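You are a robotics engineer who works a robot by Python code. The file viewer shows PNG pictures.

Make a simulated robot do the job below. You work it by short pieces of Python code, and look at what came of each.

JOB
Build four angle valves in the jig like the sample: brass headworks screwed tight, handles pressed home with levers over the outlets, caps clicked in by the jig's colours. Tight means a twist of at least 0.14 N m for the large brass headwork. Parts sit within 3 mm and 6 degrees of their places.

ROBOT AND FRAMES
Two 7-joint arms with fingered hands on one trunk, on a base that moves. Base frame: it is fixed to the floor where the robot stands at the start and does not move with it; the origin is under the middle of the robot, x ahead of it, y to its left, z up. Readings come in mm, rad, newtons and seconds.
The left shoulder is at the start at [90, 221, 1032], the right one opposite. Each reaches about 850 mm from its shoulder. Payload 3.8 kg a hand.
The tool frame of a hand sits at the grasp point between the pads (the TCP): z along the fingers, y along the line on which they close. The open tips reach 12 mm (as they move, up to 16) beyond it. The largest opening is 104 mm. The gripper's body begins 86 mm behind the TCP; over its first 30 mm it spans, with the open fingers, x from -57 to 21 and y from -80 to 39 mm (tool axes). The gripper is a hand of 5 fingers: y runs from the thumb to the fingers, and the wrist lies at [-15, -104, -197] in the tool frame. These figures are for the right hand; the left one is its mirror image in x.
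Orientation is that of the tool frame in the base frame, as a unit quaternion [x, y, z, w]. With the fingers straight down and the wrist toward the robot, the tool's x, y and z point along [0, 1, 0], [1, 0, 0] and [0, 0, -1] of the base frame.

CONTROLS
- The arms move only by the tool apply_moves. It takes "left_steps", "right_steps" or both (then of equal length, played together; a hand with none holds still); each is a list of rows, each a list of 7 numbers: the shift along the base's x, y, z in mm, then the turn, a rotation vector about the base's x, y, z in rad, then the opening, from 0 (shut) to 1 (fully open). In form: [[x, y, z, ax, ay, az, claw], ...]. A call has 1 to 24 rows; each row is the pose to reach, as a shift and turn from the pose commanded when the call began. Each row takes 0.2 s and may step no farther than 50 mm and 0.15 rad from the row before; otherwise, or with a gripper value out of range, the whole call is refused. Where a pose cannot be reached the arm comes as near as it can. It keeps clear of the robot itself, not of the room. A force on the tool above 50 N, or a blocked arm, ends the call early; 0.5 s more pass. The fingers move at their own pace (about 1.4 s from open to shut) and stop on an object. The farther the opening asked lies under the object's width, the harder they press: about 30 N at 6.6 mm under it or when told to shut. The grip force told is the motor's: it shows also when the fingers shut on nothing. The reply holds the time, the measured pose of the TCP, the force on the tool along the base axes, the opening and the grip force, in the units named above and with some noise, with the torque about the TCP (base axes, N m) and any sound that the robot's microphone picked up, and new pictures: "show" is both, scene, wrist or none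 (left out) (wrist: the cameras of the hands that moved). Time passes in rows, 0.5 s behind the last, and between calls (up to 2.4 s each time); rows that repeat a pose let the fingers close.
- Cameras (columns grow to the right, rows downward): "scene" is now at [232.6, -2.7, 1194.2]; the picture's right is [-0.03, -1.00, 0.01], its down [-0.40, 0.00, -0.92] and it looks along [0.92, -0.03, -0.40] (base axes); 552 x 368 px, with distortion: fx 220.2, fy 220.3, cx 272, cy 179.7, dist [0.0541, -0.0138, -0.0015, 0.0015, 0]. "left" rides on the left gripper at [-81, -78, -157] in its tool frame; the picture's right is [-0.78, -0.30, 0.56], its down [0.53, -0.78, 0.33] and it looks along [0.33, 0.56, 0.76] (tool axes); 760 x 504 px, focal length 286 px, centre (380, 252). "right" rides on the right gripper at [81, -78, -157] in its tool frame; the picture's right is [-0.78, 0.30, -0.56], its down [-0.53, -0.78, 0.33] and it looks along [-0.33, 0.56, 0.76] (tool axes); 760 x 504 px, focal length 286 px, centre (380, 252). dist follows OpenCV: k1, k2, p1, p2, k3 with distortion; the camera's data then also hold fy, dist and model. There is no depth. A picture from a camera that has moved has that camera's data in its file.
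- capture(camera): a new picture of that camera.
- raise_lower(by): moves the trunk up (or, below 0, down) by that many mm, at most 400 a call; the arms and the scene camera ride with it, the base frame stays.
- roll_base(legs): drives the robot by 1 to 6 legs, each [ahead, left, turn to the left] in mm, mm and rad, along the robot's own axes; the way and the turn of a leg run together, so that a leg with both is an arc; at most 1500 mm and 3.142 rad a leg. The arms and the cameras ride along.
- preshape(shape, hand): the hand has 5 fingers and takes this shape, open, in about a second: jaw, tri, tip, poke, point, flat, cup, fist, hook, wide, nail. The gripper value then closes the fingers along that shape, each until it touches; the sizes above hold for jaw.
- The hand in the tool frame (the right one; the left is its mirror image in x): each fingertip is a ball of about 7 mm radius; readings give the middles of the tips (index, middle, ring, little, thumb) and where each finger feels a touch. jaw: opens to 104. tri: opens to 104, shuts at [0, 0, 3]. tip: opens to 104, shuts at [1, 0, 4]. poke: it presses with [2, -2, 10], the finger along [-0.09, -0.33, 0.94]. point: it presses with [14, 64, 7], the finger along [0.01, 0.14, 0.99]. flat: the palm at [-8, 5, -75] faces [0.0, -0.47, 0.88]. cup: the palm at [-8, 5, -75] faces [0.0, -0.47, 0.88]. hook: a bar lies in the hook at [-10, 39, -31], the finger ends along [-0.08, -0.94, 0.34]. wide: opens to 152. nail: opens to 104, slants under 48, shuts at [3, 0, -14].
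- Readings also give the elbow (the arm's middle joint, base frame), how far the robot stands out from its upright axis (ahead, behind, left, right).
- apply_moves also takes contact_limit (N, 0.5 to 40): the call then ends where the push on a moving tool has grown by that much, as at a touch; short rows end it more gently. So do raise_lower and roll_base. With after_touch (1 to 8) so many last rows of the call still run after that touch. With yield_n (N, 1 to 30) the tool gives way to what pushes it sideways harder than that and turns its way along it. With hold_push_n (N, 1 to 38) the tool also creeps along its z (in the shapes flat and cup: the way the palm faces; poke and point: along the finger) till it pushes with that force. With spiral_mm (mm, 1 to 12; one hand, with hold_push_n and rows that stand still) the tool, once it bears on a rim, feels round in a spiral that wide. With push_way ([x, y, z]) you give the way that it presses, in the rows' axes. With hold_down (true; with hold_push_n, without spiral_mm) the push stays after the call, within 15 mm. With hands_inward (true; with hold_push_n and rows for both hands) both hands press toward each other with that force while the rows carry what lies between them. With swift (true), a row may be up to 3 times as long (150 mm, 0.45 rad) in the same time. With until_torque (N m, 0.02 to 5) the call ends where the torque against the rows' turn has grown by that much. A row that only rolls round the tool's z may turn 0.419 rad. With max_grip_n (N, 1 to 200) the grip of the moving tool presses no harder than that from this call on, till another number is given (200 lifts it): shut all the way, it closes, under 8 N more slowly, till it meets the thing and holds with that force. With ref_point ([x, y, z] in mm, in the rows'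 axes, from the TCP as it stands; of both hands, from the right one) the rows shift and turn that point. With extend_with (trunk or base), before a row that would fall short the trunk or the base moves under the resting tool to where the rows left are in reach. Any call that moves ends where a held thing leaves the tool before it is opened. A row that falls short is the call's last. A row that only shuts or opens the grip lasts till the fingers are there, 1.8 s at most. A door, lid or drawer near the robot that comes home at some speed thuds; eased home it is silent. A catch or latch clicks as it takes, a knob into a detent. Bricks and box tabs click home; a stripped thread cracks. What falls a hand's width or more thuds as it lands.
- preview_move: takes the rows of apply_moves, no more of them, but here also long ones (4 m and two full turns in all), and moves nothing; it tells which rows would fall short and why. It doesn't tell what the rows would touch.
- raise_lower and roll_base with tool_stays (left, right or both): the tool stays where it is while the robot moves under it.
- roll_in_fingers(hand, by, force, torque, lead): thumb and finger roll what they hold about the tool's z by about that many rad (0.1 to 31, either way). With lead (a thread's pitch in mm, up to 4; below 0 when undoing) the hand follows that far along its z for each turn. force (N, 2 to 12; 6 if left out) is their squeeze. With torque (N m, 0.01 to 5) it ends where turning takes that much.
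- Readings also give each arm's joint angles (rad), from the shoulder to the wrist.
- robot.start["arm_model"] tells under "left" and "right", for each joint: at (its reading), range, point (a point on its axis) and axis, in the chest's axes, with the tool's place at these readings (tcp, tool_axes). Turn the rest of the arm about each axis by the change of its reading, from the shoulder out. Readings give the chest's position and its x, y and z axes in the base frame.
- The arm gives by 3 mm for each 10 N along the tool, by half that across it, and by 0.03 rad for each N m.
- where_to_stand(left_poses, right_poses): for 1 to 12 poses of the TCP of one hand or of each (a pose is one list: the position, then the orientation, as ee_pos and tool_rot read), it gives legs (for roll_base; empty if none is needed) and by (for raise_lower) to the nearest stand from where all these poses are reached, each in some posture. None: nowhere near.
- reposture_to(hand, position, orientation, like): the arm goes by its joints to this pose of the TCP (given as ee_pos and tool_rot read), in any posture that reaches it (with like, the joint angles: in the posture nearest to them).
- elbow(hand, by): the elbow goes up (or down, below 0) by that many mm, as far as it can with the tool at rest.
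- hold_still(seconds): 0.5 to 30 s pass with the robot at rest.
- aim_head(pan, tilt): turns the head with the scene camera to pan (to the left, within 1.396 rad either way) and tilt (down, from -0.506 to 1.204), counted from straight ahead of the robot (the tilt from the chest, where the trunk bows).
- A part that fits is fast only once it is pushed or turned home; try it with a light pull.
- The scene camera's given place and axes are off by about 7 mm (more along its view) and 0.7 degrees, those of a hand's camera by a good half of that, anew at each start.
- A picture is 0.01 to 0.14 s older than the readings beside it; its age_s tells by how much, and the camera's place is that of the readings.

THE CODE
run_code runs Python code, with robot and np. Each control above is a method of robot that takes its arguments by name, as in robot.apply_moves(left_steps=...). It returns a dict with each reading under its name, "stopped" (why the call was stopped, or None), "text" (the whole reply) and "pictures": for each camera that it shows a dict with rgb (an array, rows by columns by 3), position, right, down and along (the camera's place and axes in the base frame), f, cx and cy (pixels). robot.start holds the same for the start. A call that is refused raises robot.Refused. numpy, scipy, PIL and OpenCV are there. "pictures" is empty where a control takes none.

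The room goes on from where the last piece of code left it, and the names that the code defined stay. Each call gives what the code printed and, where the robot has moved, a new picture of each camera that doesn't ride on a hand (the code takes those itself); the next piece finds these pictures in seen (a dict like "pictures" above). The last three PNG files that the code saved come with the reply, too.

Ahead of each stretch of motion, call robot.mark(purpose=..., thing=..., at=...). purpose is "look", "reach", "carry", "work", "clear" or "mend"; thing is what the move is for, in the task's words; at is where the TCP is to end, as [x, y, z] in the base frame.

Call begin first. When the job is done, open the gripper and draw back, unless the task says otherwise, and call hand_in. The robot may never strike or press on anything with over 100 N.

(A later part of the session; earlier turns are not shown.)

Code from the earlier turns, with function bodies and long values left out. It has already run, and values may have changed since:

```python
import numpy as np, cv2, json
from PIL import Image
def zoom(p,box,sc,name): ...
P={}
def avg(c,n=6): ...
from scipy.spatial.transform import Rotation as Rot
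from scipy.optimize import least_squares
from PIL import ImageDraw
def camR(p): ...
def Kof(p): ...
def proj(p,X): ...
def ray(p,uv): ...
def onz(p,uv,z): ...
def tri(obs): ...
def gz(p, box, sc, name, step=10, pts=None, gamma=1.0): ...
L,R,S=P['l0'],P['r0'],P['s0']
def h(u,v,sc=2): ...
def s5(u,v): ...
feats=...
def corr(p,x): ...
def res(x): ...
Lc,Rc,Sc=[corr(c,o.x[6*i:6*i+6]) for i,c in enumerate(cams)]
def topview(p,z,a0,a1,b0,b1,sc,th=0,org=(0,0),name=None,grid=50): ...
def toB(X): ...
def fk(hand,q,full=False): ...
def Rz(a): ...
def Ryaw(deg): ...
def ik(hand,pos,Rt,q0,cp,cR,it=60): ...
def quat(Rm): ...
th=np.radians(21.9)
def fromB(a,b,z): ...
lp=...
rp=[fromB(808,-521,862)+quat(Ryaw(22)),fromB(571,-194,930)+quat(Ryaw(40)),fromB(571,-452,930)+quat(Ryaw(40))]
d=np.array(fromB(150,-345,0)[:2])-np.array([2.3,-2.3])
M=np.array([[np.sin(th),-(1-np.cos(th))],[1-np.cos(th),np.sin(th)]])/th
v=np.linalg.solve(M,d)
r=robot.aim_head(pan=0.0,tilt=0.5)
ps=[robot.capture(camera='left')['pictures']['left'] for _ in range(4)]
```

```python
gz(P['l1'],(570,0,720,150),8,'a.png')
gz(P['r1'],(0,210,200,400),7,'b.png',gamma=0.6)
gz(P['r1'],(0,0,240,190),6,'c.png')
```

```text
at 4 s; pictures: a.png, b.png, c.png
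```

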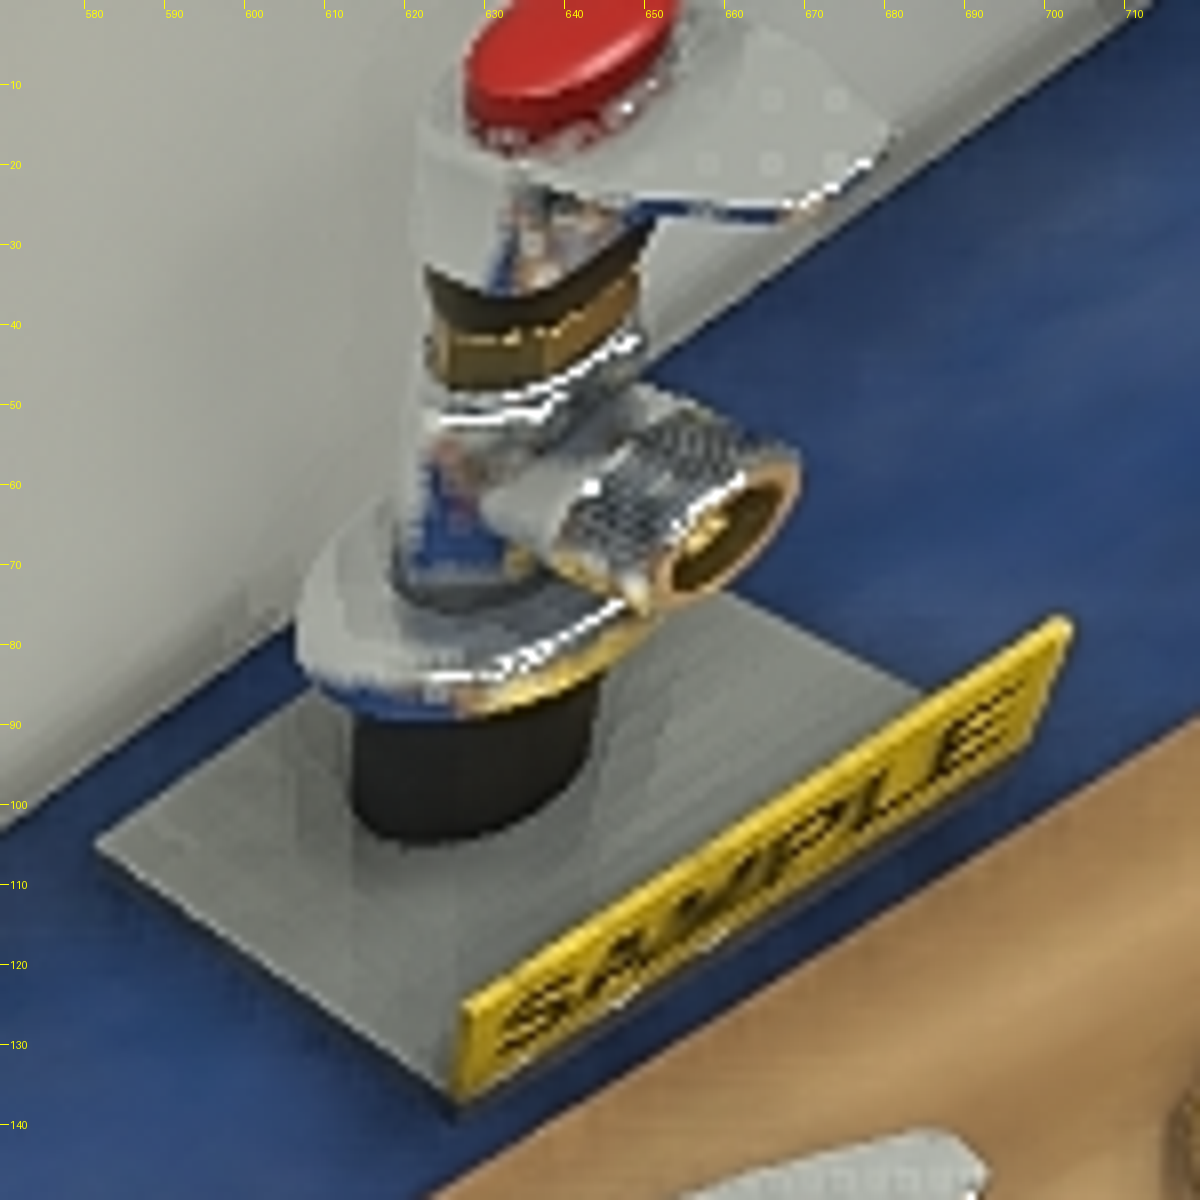

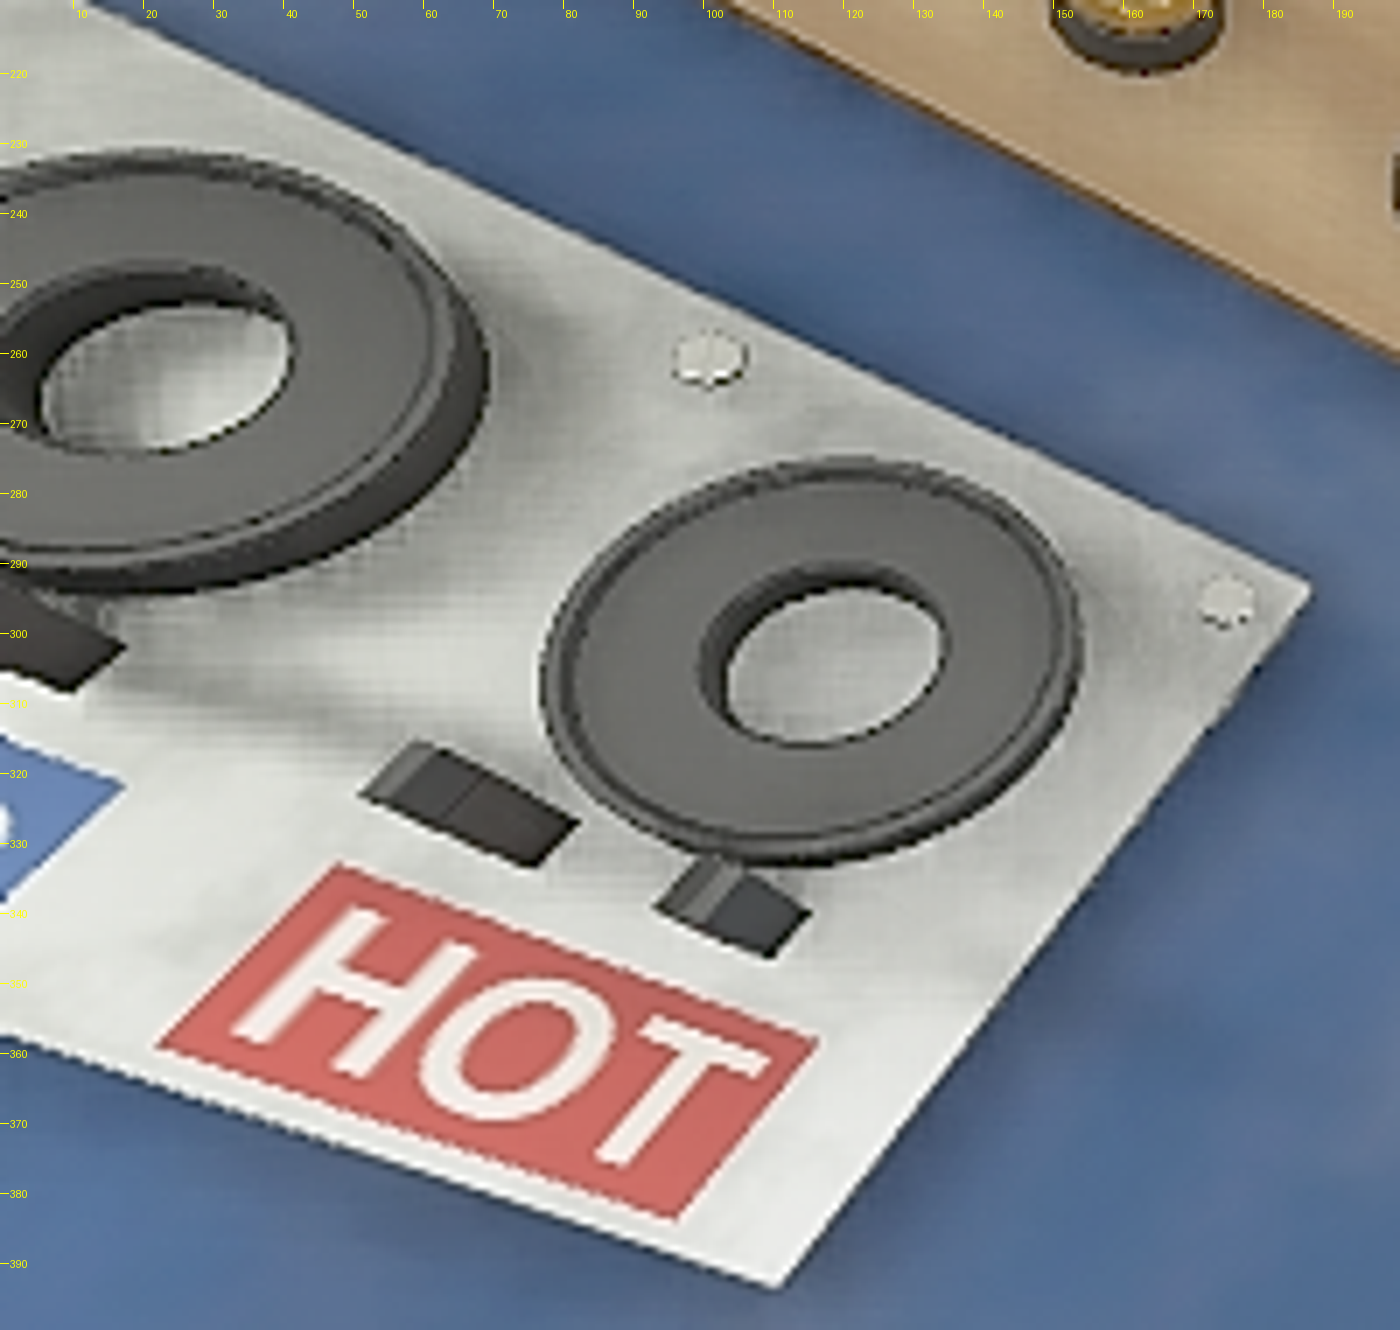

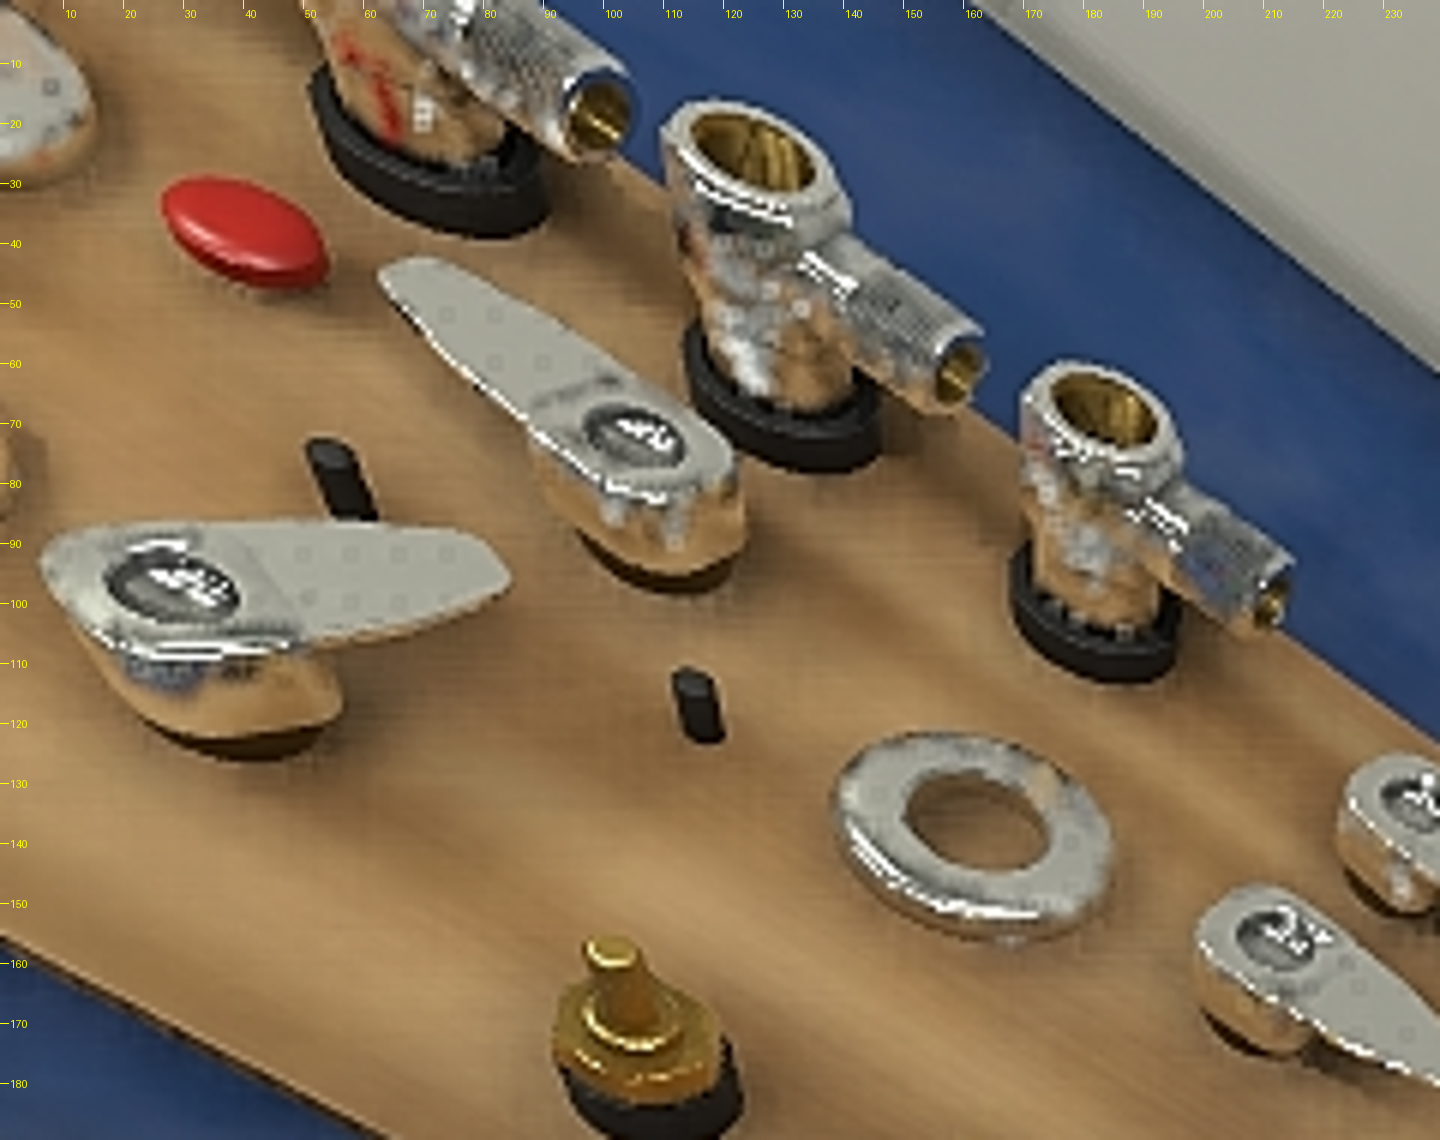

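```python
from scipy.ndimage import map_coordinates, gaussian_filter
RB=Rz(th)
def picB(p,cam,stand=1):
    q=dict(p)
    for k in ['position','right','down','along']: q[k]=RB.T@np.array(p[k],float)
    q['cam']=cam;q['stand']=stand; return q
IM={k:picB(P[k],k[0],int(k[1])) for k in ['l0','r0','s0','l1','r1','s1']}
def s1(u,v): return np.array([u/5-.5+110,v/5-.5+40])
F={k:[({id(L):'l0',id(R):'r0',id(S):'s0'}[id(p)],uv) for p,uv in o] for k,o in feats.items()}
F['boardFL']+=[('l1',h(950,824)),('s1',s1(83,716))]
F['boardFR']+=[('r1',h(525,573)),('s1',s1(1387,713))]
F['boardBR']+=[('l1',h(1488,161)),('r1',h(645,375)),('s1',s1(1235,416))]
F['boardBL']=[('l0',h(806,464)),('l1',h(835,567)),('s1',s1(275,419))]
F['red1']+=[('l1',h(950,762)),('s1',s1(167,640))]
F['red2']+=[('l1',h(993,567)),('r1',h(81,75)),('s1',s1(470,489))]
F['blue1']+=[('r1',h(433,418)),('s1',s1(1078,593))]
F['jigFL']+=[('s1',s1(58,1163))]
F['jigBL']+=[('l1',h(1098,874)),('s1',s1(223,824))]
F['jigFR']=[('r0',h(660,482)),('r1',h(221,788)),('s1',s1(1353,1157)),('s0',s5(1120,570))]
F['jigBR']=[('r0',h(667,370)),('r1',h(375,588)),('s1',s1(1233,821))]
F['body4top']+=[('l1',h(1133,372)),('r1',h(367,136)),('s1',s1(772,323))]
F['hw1top']+=[('l1',h(1394,580)),('r1',h(203,317)),('s1',s1(815,575))]
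F['samplecap']+=[('r1',h(672,155)),('s1',s1(1108,71))]
G={}; PRI={}
def addp(n,v,sig=None):
    G[n]=float(v)
    if sig: PRI[n]=(float(v),sig)
for c,sp,sr in [('l',[2.5,2.5,3],.005),('r',[2.5,2.5,3],.005),('s',[4,4,6],.008)]:
    for i in range(6): addp('m%s%d'%(c,i),0,sp[i] if i<3 else sr)
for n,sg in [('o0',4),('o1',4),('o2',.006)]: addp(n,0,sg)
def addim(k,sp=0.35,sr=0.0012):
    for i in range(6): addp('e%s_%d'%(k,i),0,sp if i<3 else sr)
for k in IM: addim(k)
def cam(k,g=None,p=None):
    g=g or G; p=p or IM[k]
    x=np.array([g['m%s%d'%(p['cam'],i)]+g.get('e%s_%d'%(k,i),0) for i in range(6)])
    q=corr(p,x)
    if p['stand']==0:
        Ro=Rz(g['o2']); q['position']=Ro@q['position']+[g['o0'],g['o1'],0]
        for n in ['right','down','along']: q[n]=Ro@q[n]
    return q
for k,o in F.items():
    X,_=tri([(cam(i),uv) for i,uv in o])
    for j in range(3): addp('%s_%d'%(k,j),X[j])
def solve(fun,names,loss='soft_l1',**kw):
    pn=[n for n in names if n in PRI]
    def f(x):
        g=dict(G); g.update(zip(names,x))
        r=fun(g)
        if loss: r=np.sign(r)*np.sqrt(np.log1p(r*r/2)*2)
        return np.r_[r,[(g[n]-PRI[n][0])/PRI[n][1] for n in pn]]
    o=least_squares(f,[G[n] for n in names],x_scale='jac',**kw)
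    G.update(zip(names,o.x))
    try: sd=np.sqrt(np.diag(np.linalg.pinv(o.jac.T@o.jac)))
    except: sd=0*o.x
    return o,dict(zip(names,sd))
def fpts(g):
    cs={k:cam(k,g) for k in IM}
    return np.concatenate([(proj(cs[i],[g['%s_%d'%(k,j)] for j in range(3)])[0]-uv)/.4 for k,o in F.items() for i,uv in o])
o,sd=solve(fpts,list(G))
print(o.cost,len(o.fun))
for c in 'lrs': print(c,[round(G['m%s%d'%(c,i)],4) for i in range(6)],[round(sd['m%s%d'%(c,i)],4) for i in range(6)])
print([G['o%d'%i] for i in range(3)])
for k in F: print(k,[round(G['%s_%d'%(k,j)],1) for j in range(3)])
```

```text
26.374151738830978 207
l [np.float64(-1.7222), np.float64(-1.1312), np.float64(-0.5695), np.float64(-0.0001), np.float64(-0.001), np.float64(-0.0025)] [np.float64(2.039), np.float64(1.7516), np.float64(1.9226), np.float64(0.0029), np.float64(0.0032), np.float64(0.0027)]
r [np.float64(-2.4634), np.float64(2.5404), np.float64(0.0458), np.float64(-0.0024), np.float64(0.003), np.float64(-0.0028)] [np.float64(1.9467), np.float64(1.8033), np.float64(1.8625), np.float64(0.0029), np.float64(0.003), np.float64(0.0028)]
s [np.float64(3.2642), np.float64(-2.0139), np.float64(-0.0328), np.float64(0.0017), np.float64(0.0041), np.float64(0.0031)] [np.float64(1.9852), np.float64(2.1373), np.float64(1.6891), np.float64(0.0028), np.float64(0.0032), np.float64(0.003)]
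[np.float64(-0.9032759510191796), np.float64(1.3946503525325575), np.float64(-0.001393059512701891)]
boardFL [np.float64(665.1), np.float64(-72.4), np.float64(855.2)]
boardFR [np.float64(663.0), np.float64(-568.3), np.float64(855.6)]
boardBR [np.float64(877.2), np.float64(-568.7), np.float64(856.3)]
red1 [np.float64(698.9), np.float64(-94.0), np.float64(863.6)]
red2 [np.float64(805.8), np.float64(-190.2), np.float64(863.4)]
blue1 [np.float64(725.8), np.float64(-460.9), np.float64(864.9)]
jigFL [np.float64(495.7), np.float64(-143.9), np.float64(855.2)]
jigBL [np.float64(612.8), np.float64(-144.3), np.float64(855.3)]
nest1 [np.float64(570.4), np.float64(-189.5), np.float64(873.6)]
nest2 [np.float64(570.6), np.float64(-275.8), np.float64(872.9)]
nest3 [np.float64(568.9), np.float64(-360.8), np.float64(873.2)]
body4top [np.float64(851.2), np.float64(-331.9), np.float64(921.7)]
hw1top [np.float64(688.6), np.float64(-351.3), np.float64(905.0)]
samplecap [np.float64(955.9), np.float64(-491.1), np.float64(993.0)]
boardBL [np.float64(880.2), np.float64(-72.8), np.float64(854.6)]
jigFR [np.float64(494.1), np.float64(-495.4), np.float64(856.6)]
jigBR [np.float64(611.0), np.float64(-496.2), np.float64(856.2)]
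at 4 s; pictures: none, as the robot has not moved
```

```python
np.set_printoptions(suppress=True,linewidth=160,precision=2)
for n,v in dict(ja=570,jb=-319.5,jy=-0.004,sp=86,jf=-75,jk=42,jw=176,zj=855.5,zt=851.5,lf=-71,lk=-45,lw=31,rh=13,zh=871,ro=31,zo=874,
   ba=771,bb=-320.5,by=-0.004,bd=115.5,bw=256,zb=855.5,rc=10.5,zc1=863.5,zc0=861,rk=12.5,rb=17,rbh=9,zbt=921.5).items(): addp(n,v,5 if n not in('jy','by') else .02)
for k,(a,b) in dict(C1=(698.9,-94),C2=(805.8,-190.2),C3=(725.8,-460.9),C4=(734,-514),H1=(688.6,-351.3),H2=(688.4,-413.6),H3=(688.2,-476),H4=(688,-538.4),B1=(852,-116),B2=(851.8,-188),B3=(851.5,-260),B4=(851.2,-331.9)).items():
    addp(k+'a',a,5);addp(k+'b',b,5)
def J(g,a,b,z,f='j'):
    c,s_=np.cos(g[f+'y']),np.sin(g[f+'y']); a=np.asarray(a,float);b=np.asarray(b,float)
    return np.stack(np.broadcast_arrays(g[f+'a']+c*a-s_*b,g[f+'b']+s_*a+c*b,z),-1)
def NP(i,g=None,z=0): 
    g=g or G; return J(g,0,(2.5-i)*g['sp'],z)
def circ(c,r,z,t): return np.stack([c[0]+r*np.cos(t),c[1]+r*np.sin(t),z+0*t],-1)
CV={}
tt=np.linspace(0,2*np.pi,48,endpoint=False)
def facing(c,t,cp_): 
    d=cp_[:2]-c[:2]; d=d/np.linalg.norm(d); return np.cos(t)*d[0]+np.sin(t)*d[1]
def addcirc(name,cf,r,z,side,t=tt,extra=None):
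    def vis(cp_,t):
        f=facing(cf(G),t,cp_); m=(f>.15) if side=='near' else (f<-.15) if side=='far' else np.ones(len(t),bool)
        return m&extra(cp_,t) if extra else m
    CV[name]=(lambda g,t:circ(cf(g),g[r],g[z],t),t,vis)
for i in range(1,5):
    cf=lambda g,i=i:NP(i,g)
    def thru(z0,z1,cf=cf):
        def f(cp_,t):
            X=circ(cf(G),G['rh'],G[z0],t); Y=X+(cp_-X)*((G[z1]-G[z0])/(cp_[2]-G[z0]))
            return np.linalg.norm(Y[:,:2]-cf(G)[:2],axis=1)<G['rh']-.7
        return f
    addcirc('N%dht'%i,cf,'rh','zh','near',extra=thru('zh','zj'));addcirc('N%dhb'%i,cf,'rh','zj','far',extra=thru('zj','zh'))
    t2=np.linspace(0,2*np.pi,72,endpoint=False)
    addcirc('N%dot'%i,cf,'ro','zo','far',t2);addcirc('N%dob'%i,cf,'ro','zj','near',t2)
    for j,fn in enumerate([lambda g,t,i=i:J(g,g['lf'],(2.5-i)*g['sp']+t*g['lw'],g['zj']),lambda g,t,i=i:J(g,g['lk'],(2.5-i)*g['sp']+t*g['lw'],g['zj']),
        lambda g,t,i=i:J(g,(g['lf']+g['lk'])/2+t*12,(2.5-i)*g['sp']+g['lw'],g['zj']),lambda g,t,i=i:J(g,(g['lf']+g['lk'])/2+t*12,(2.5-i)*g['sp']-g['lw'],g['zj'])]):
        CV['L%d_%d'%(i,j)]=(fn,np.linspace(-.9,.9,12 if j<2 else 6),None)
    for pre,r_,z_,sd_ in [('C','rc','zc1','far'),('C','rc','zc0','near'),('H','rk','zb','near'),('B','rb','zb','near'),('B','rbh','zbt','all')]:
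        addcirc('%s%d%s'%(pre,i,z_),lambda g,k=pre+str(i):np.array([g[k+'a'],g[k+'b']]),r_,z_,sd_,tt[::2])
tl=np.linspace(-.95,.95,40);ts=tl[::2]
CV['Pback']=(lambda g,t:J(g,g['jk'],t*g['jw'],g['zj']),tl,lambda c,t:(t*0+c[0])<G['ja']+G['jk'])
CV['Pleft']=(lambda g,t:J(g,-16+55*t,g['jw'],g['zj']),ts,lambda c,t:(t*0+c[1])<G['jb']+G['jw'])
CV['Pright']=(lambda g,t:J(g,-16+55*t,-g['jw'],g['zj']),ts,lambda c,t:(t*0+c[1])>G['jb']-G['jw'])
CV['Wback']=(lambda g,t:J(g,g['bd'],t*g['bw'],g['zb'],'b'),tl,None)
CV['Wleft']=(lambda g,t:J(g,g['bd']*t,g['bw'],g['zb'],'b'),tl,lambda c,t:(t*0+c[1])<G['bb']+G['bw'])
CV['Wright']=(lambda g,t:J(g,g['bd']*t,-g['bw'],g['zb'],'b'),tl,lambda c,t:(t*0+c[1])>G['bb']-G['bw'])
def edges(p,X,Xd,w,thr=10,mask=None):
    uv=proj(p,X); tg=proj(p,Xd)-uv; tg/=np.linalg.norm(tg,axis=1)[:,None]+1e-12; n=np.stack([tg[:,1],-tg[:,0]],1)
    H,W=p['rgb'].shape[:2]
    ok=(uv[:,0]>w+3)&(uv[:,0]<W-w-4)&(uv[:,1]>w+3)&(uv[:,1]<H-w-4)&(((X-p['position'])@p['along'])>30)
    if mask is not None: ok&=~mask[np.clip(uv[:,1].astype(int),0,H-1),np.clip(uv[:,0].astype(int),0,W-1)]
    ss=np.arange(-w-1,w+1.01,.25); im=p['rgb'].astype(np.float32); prof=0
    for o_ in(-.8,0,.8):
        Q=(uv[:,None]+ss[None,:,None]*n[:,None]+o_*tg[:,None]).astype(np.float32)
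        prof=prof+cv2.remap(im,Q[...,0],Q[...,1],cv2.INTER_CUBIC)/3
    gr=np.linalg.norm(prof[:,4:]-prof[:,:-4],axis=2); s2=ss[2:-2]
    gr=gaussian_filter(gr,(0,1.2),mode='nearest')
    j=gr.argmax(1); ok&=(j>0)&(j<len(s2)-1); j=np.clip(j,1,len(s2)-2); I=np.arange(len(j))
    a,b,c=gr[I,j-1],gr[I,j],gr[I,j+1]; d=s2[j]+.25*.5*(a-c)/(a-2*b+c-1e-9); ok&=b>thr
    return uv+d[:,None]*n,n,ok
HM={}
m=np.zeros((504,760),np.uint8); cv2.fillPoly(m,[np.array([(0,320),(120,320),(280,195),(385,215),(385,265),(335,280),(440,385),(440,430),(380,425),(280,370),(220,470),(220,504),(0,504)])],1)
HM['l']=m>0; HM['r']=HM['l'][:,::-1].copy(); HM['s']=None
MS={}; SKIP={}
def measure(k,w=1.5):
    p=cam(k); out=[]
    for name,(fn,t,vis) in CV.items():
        if any(name.startswith(x) for x in SKIP.get(k,())): continue
        if vis: t=t[vis(p['position'],t)]
        if len(t)==0: continue
        uv,n,ok=edges(p,fn(G,t),fn(G,t+1e-3),w,thr=14,mask=IM[k].get('mask',HM[p['cam']]))
        if ok.sum()>=3: out.append((name,t[ok],uv[ok],n[ok]))
    MS[k]=out
def fedge(g,keys=None):
    r=[]
    for k in keys or MS:
        if not MS[k]: continue
        p=cam(k,g); X=np.concatenate([CV[nm][0](g,t) for nm,t,_,_ in MS[k]])
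        r.append(((proj(p,X)-np.concatenate([m[2] for m in MS[k]]))*np.concatenate([m[3] for m in MS[k]])).sum(1)/.35)
    return np.concatenate(r)
GEO=[n for n in PRI if n[0] not in 'me' ]
def allnames(): return [n for n in PRI]
for w in [2.5,1.5,1.25]:
    for k in IM: measure(k,w)
    o,sd=solve(fedge,allnames(),max_nfev=12)
    r_=fedge(G); print(o.cost,len(r_),np.median(abs(r_))*.35)
print({n:round(float(G[n]),3) for n in GEO})
def mounts():
    for c in 'lrs': print(c,np.array([G['m%s%d'%(c,i)]*(1 if i<3 else 1000) for i in range(6)]),np.array([sd.get('m%s%d'%(c,i),0)*(1 if i<3 else 1000) for i in range(6)]))
mounts()
for k in IM: print(k,np.array([G['e%s_%d'%(k,i)]*(1 if i<3 else 1000) for i in range(6)]))
def showfit(k,box,sc,name):
    p=cam(k); return gz(p,box,sc,name,pts=np.concatenate([proj(p,CV[nm][0](G,t)) for nm,t,_,_ in MS[k]]))
showfit('l0',(390,0,760,360),4,'a.png');showfit('r1',(0,0,360,400),3.5,'b.png')
```

```text
2036.906111019944 4248 0.11424763715049954
1205.785385902679 4142 0.10744558417120047
980.2870118738467 4138 0.10244321252143211
{'o0': -0.838, 'o1': 1.666, 'o2': -0.002, 'ja': 570.054, 'jb': -319.701, 'jy': -0.005, 'sp': 86.323, 'jf': -75.0, 'jk': 41.485, 'jw': 176.115, 'zj': 855.396, 'zt': 851.5, 'lf': -72.247, 'lk': -46.385, 'lw': 30.965, 'rh': 13.083, 'zh': 870.248, 'ro': 29.937, 'zo': 873.083, 'ba': 770.505, 'bb': -320.494, 'by': -0.004, 'bd': 115.098, 'bw': 255.358, 'zb': 855.663, 'rc': 10.897, 'zc1': 864.374, 'zc0': 863.981, 'rk': 12.825, 'rb': 17.237, 'rbh': 9.616, 'zbt': 921.199, 'C1a': 698.21, 'C1b': -93.443, 'C2a': 805.039, 'C2b': -189.965, 'C3a': 725.44, 'C3b': -461.206, 'C4a': 734.178, 'C4b': -514.142, 'H1a': 688.419, 'H1b': -351.28, 'H2a': 688.147, 'H2b': -413.498, 'H3a': 687.854, 'H3b': -475.851, 'H4a': 687.538, 'H4b': -538.025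, 'B1a': 852.05, 'B1b': -115.201, 'B2a': 851.849, 'B2b': -187.521, 'B3a': 851.418, 'B3b': -259.702, 'B4a': 851.143, 'B4b': -331.944}
l [-2.16 -2.66 -0.34  3.36 -2.48 -3.47] [1.26 1.02 1.14 1.63 1.27 1.97]
r [-2.69  3.05  0.28 -3.11  4.12 -2.33] [1.29 1.05 1.2  1.6  1.24 1.98]
s [ 3.35 -1.12 -0.07  0.48  5.02  1.18] [1.29 1.07 1.18 1.03 2.1  1.58]
l0 [-0.04 -0.15 -0.03  0.04  0.1   0.64]
r0 [ 0.12  0.14 -0.09  0.46  0.13  0.14]
s0 [-0.21  0.03  0.    0.19  0.3   0.17]
l1 [-0.    0.1   0.02  0.15 -0.24 -0.84]
r1 [-0.17 -0.08  0.09 -0.64  0.1  -0.27]
s1 [ 0.24 -0.04 -0.   -0.18 -0.18 -0.14]
at 4 s; pictures: a.png, b.png
```

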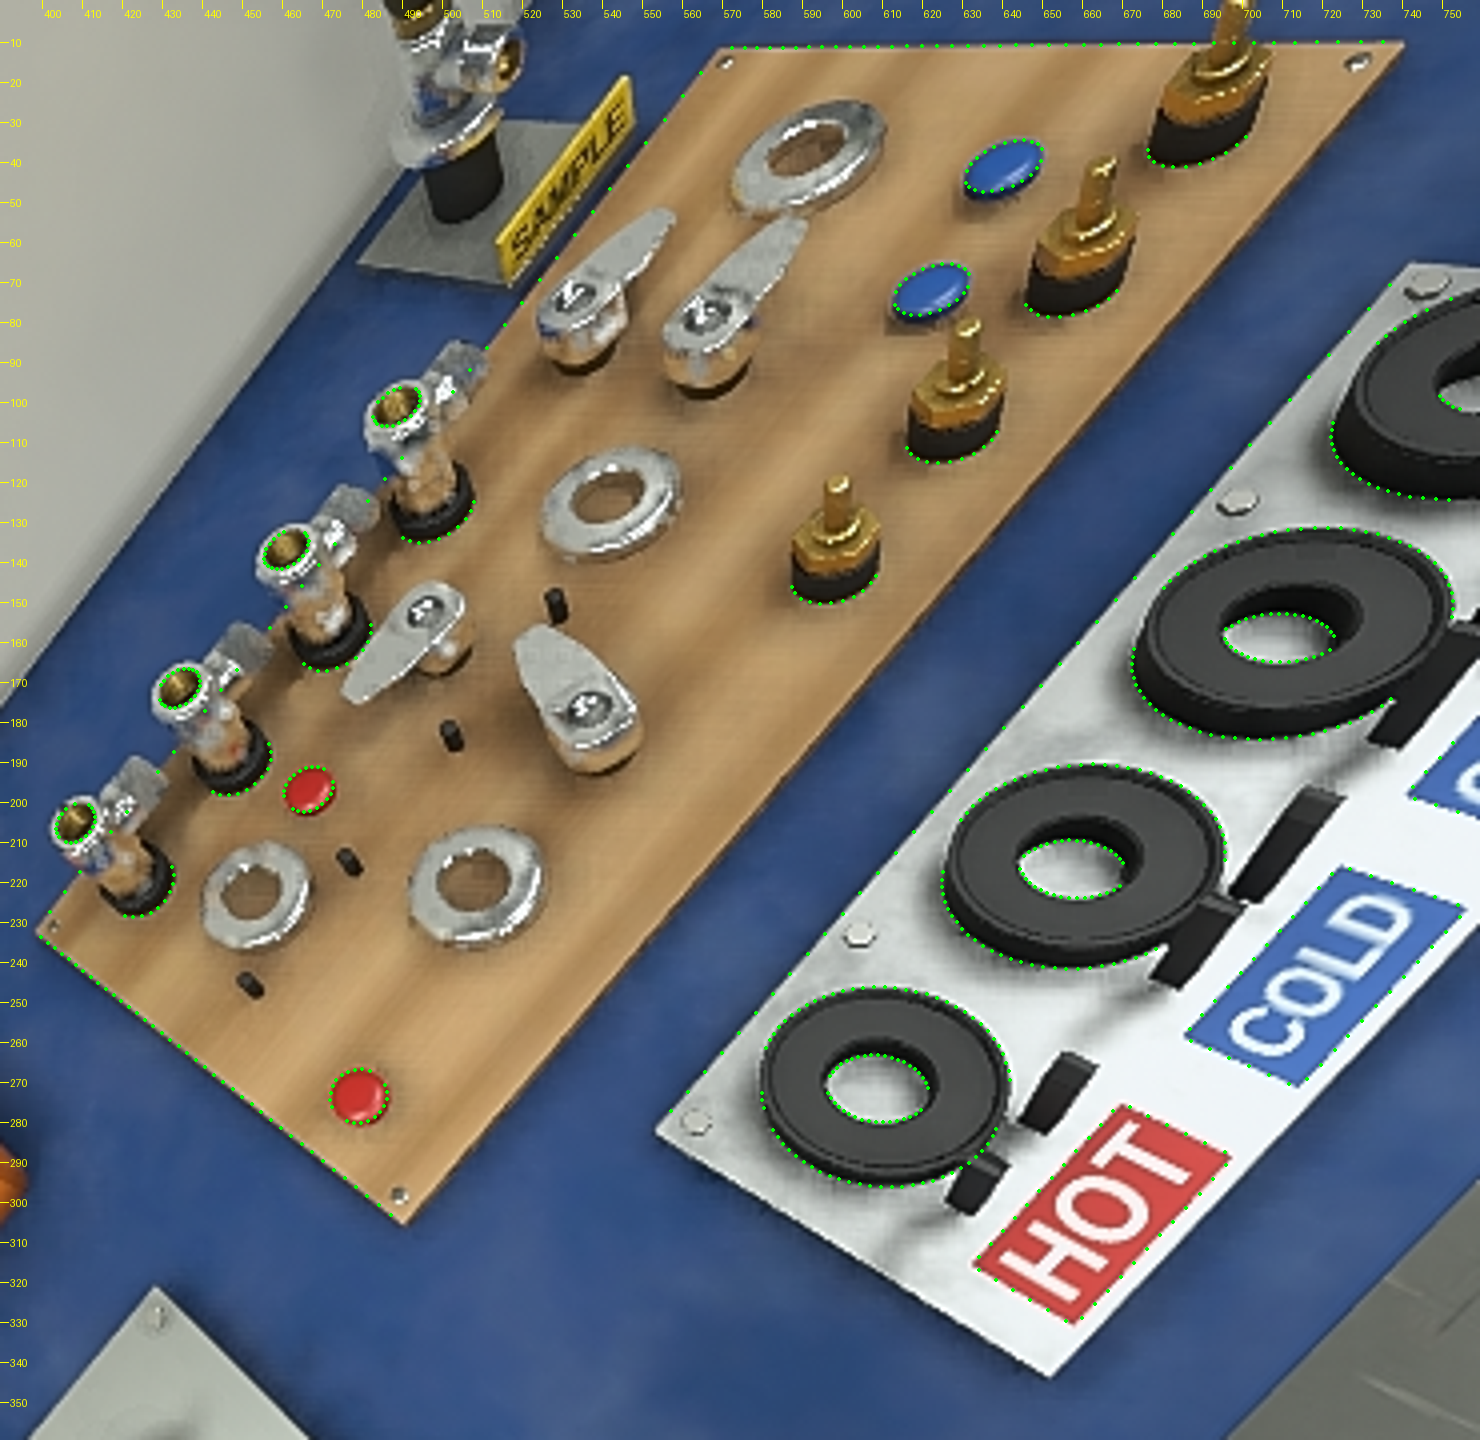

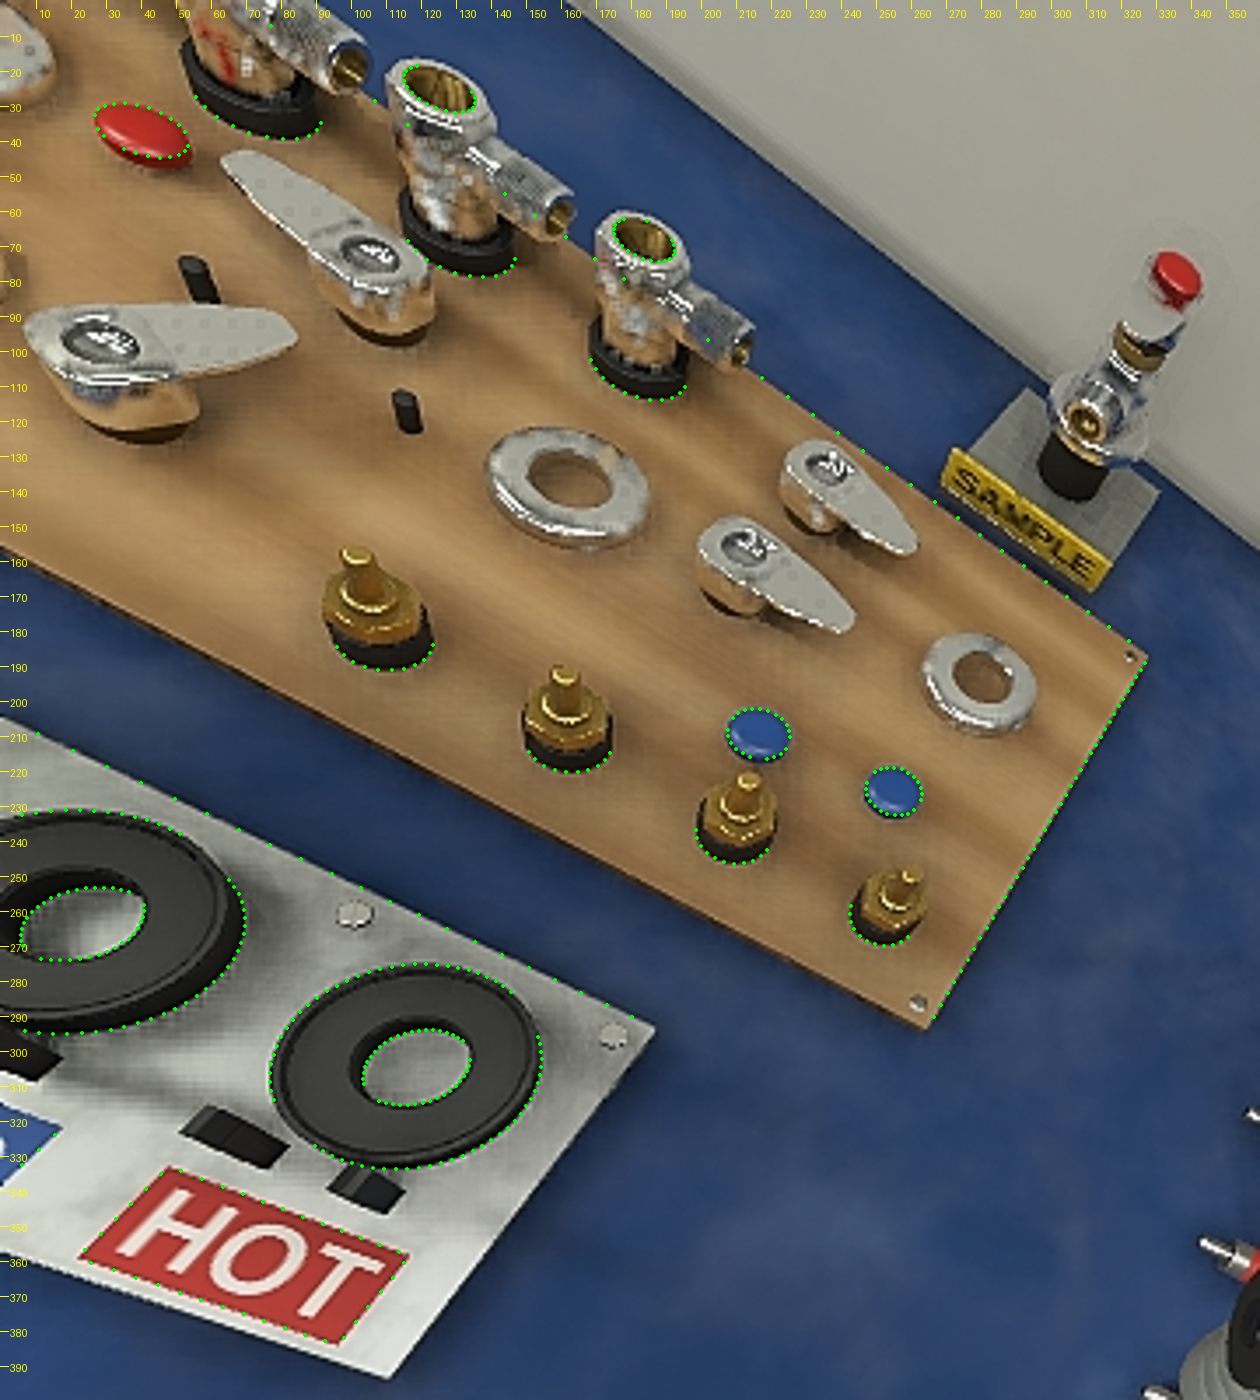

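```python
def sideview(p,c,z0,z1,hw,sc,gamma=1.,step=5,nrm=None):
    d=p['position'][:2]-np.array(c[:2]) if nrm is None else np.array(nrm,float); d=d/np.linalg.norm(d); e=np.array([-d[1],d[0]])
    Z,U=np.meshgrid(z1-(np.arange(int((z1-z0)*sc))+.5)/sc,-hw+(np.arange(int(2*hw*sc))+.5)/sc,indexing='ij')
    X=np.stack([c[0]+U*e[0],c[1]+U*e[1],Z],-1)
    uv=proj(p,X.reshape(-1,3)).reshape(Z.shape+(2,)).astype(np.float32)
    a=cv2.remap(p['rgb'],uv[...,0],uv[...,1],cv2.INTER_CUBIC)
    im=Image.fromarray((255*(a/255.)**gamma).astype(np.uint8)); dr=ImageDraw.Draw(im)
    for z in np.arange(np.ceil(z0/step)*step,z1,step):
        y=(z1-z)*sc; dr.line([0,y,6,y],fill='yellow'); dr.text((8,y-5),'%d'%z,fill='yellow'); dr.line([hw*sc-2,y,hw*sc+2,y],fill=(0,255,0))
    for u in np.arange(-(hw//step)*step,hw,step):
        x=(u+hw)*sc; dr.line([x,0,x,6],fill='yellow'); dr.text((x-3,7),'%d'%abs(u),fill='yellow')
    el=np.degrees(np.arctan2(p['position'][2]-(z0+z1)/2,np.linalg.norm(p['position'][:2]-np.array(c[:2]))))
    dr.text((40,25),'el %.0f'%el,fill='cyan')
    return im
def row(ims,name=None):
    W=sum(i.width for i in ims);H=max(i.height for i in ims);o=Image.new('RGB',(W,H));x=0
    for i in ims:o.paste(i,(x,0));x+=i.width
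    if name:o.save(name)
    return o
def col(ims,name=None):
    H=sum(i.height for i in ims);W=max(i.width for i in ims);o=Image.new('RGB',(W,H));x=0
    for i in ims:o.paste(i,(0,x));x+=i.height
    if name:o.save(name)
    return o
C={k:cam(k) for k in IM}
def ab(k): return np.array([G[k+'a'],G[k+'b']])
Xs,e=tri([(C[i],uv) for i,uv in F['samplecap']]);print(Xs,e)
row([sideview(C[k],Xs,835,1010,35,6) for k in ['l1','r0','r1','s1']],'a.png')
col([row([sideview(C[k],ab('B4'),830,945,45,5) for k in ['l0','r0','r1']]),row([sideview(C[k],ab(n),835,915,25,7) for k,n in [('l0','H1'),('r0','H1'),('r0','H4'),('l0','H3')]])],'b.png')
def tv(p,c,z,hw,sc,grid=10): return topview(p,z,c[0]-hw,c[0]+hw,c[1]-hw,c[1]+hw,sc,grid=grid)
row([sideview(C[k],NP(i)[:2]-[32,0],845,935,45,6,.5,nrm=(-1,0)) for k,i in [('r0',2),('s0',2),('s1',3)]],'c.png')
```

```text
[ 954.31 -490.65  992.95] [[0.4, -0.2], [0.0, -0.1], [-0.1, 0.3], [-0.3, 0.2]]
at 4 s; pictures: a.png, b.png, c.png
```

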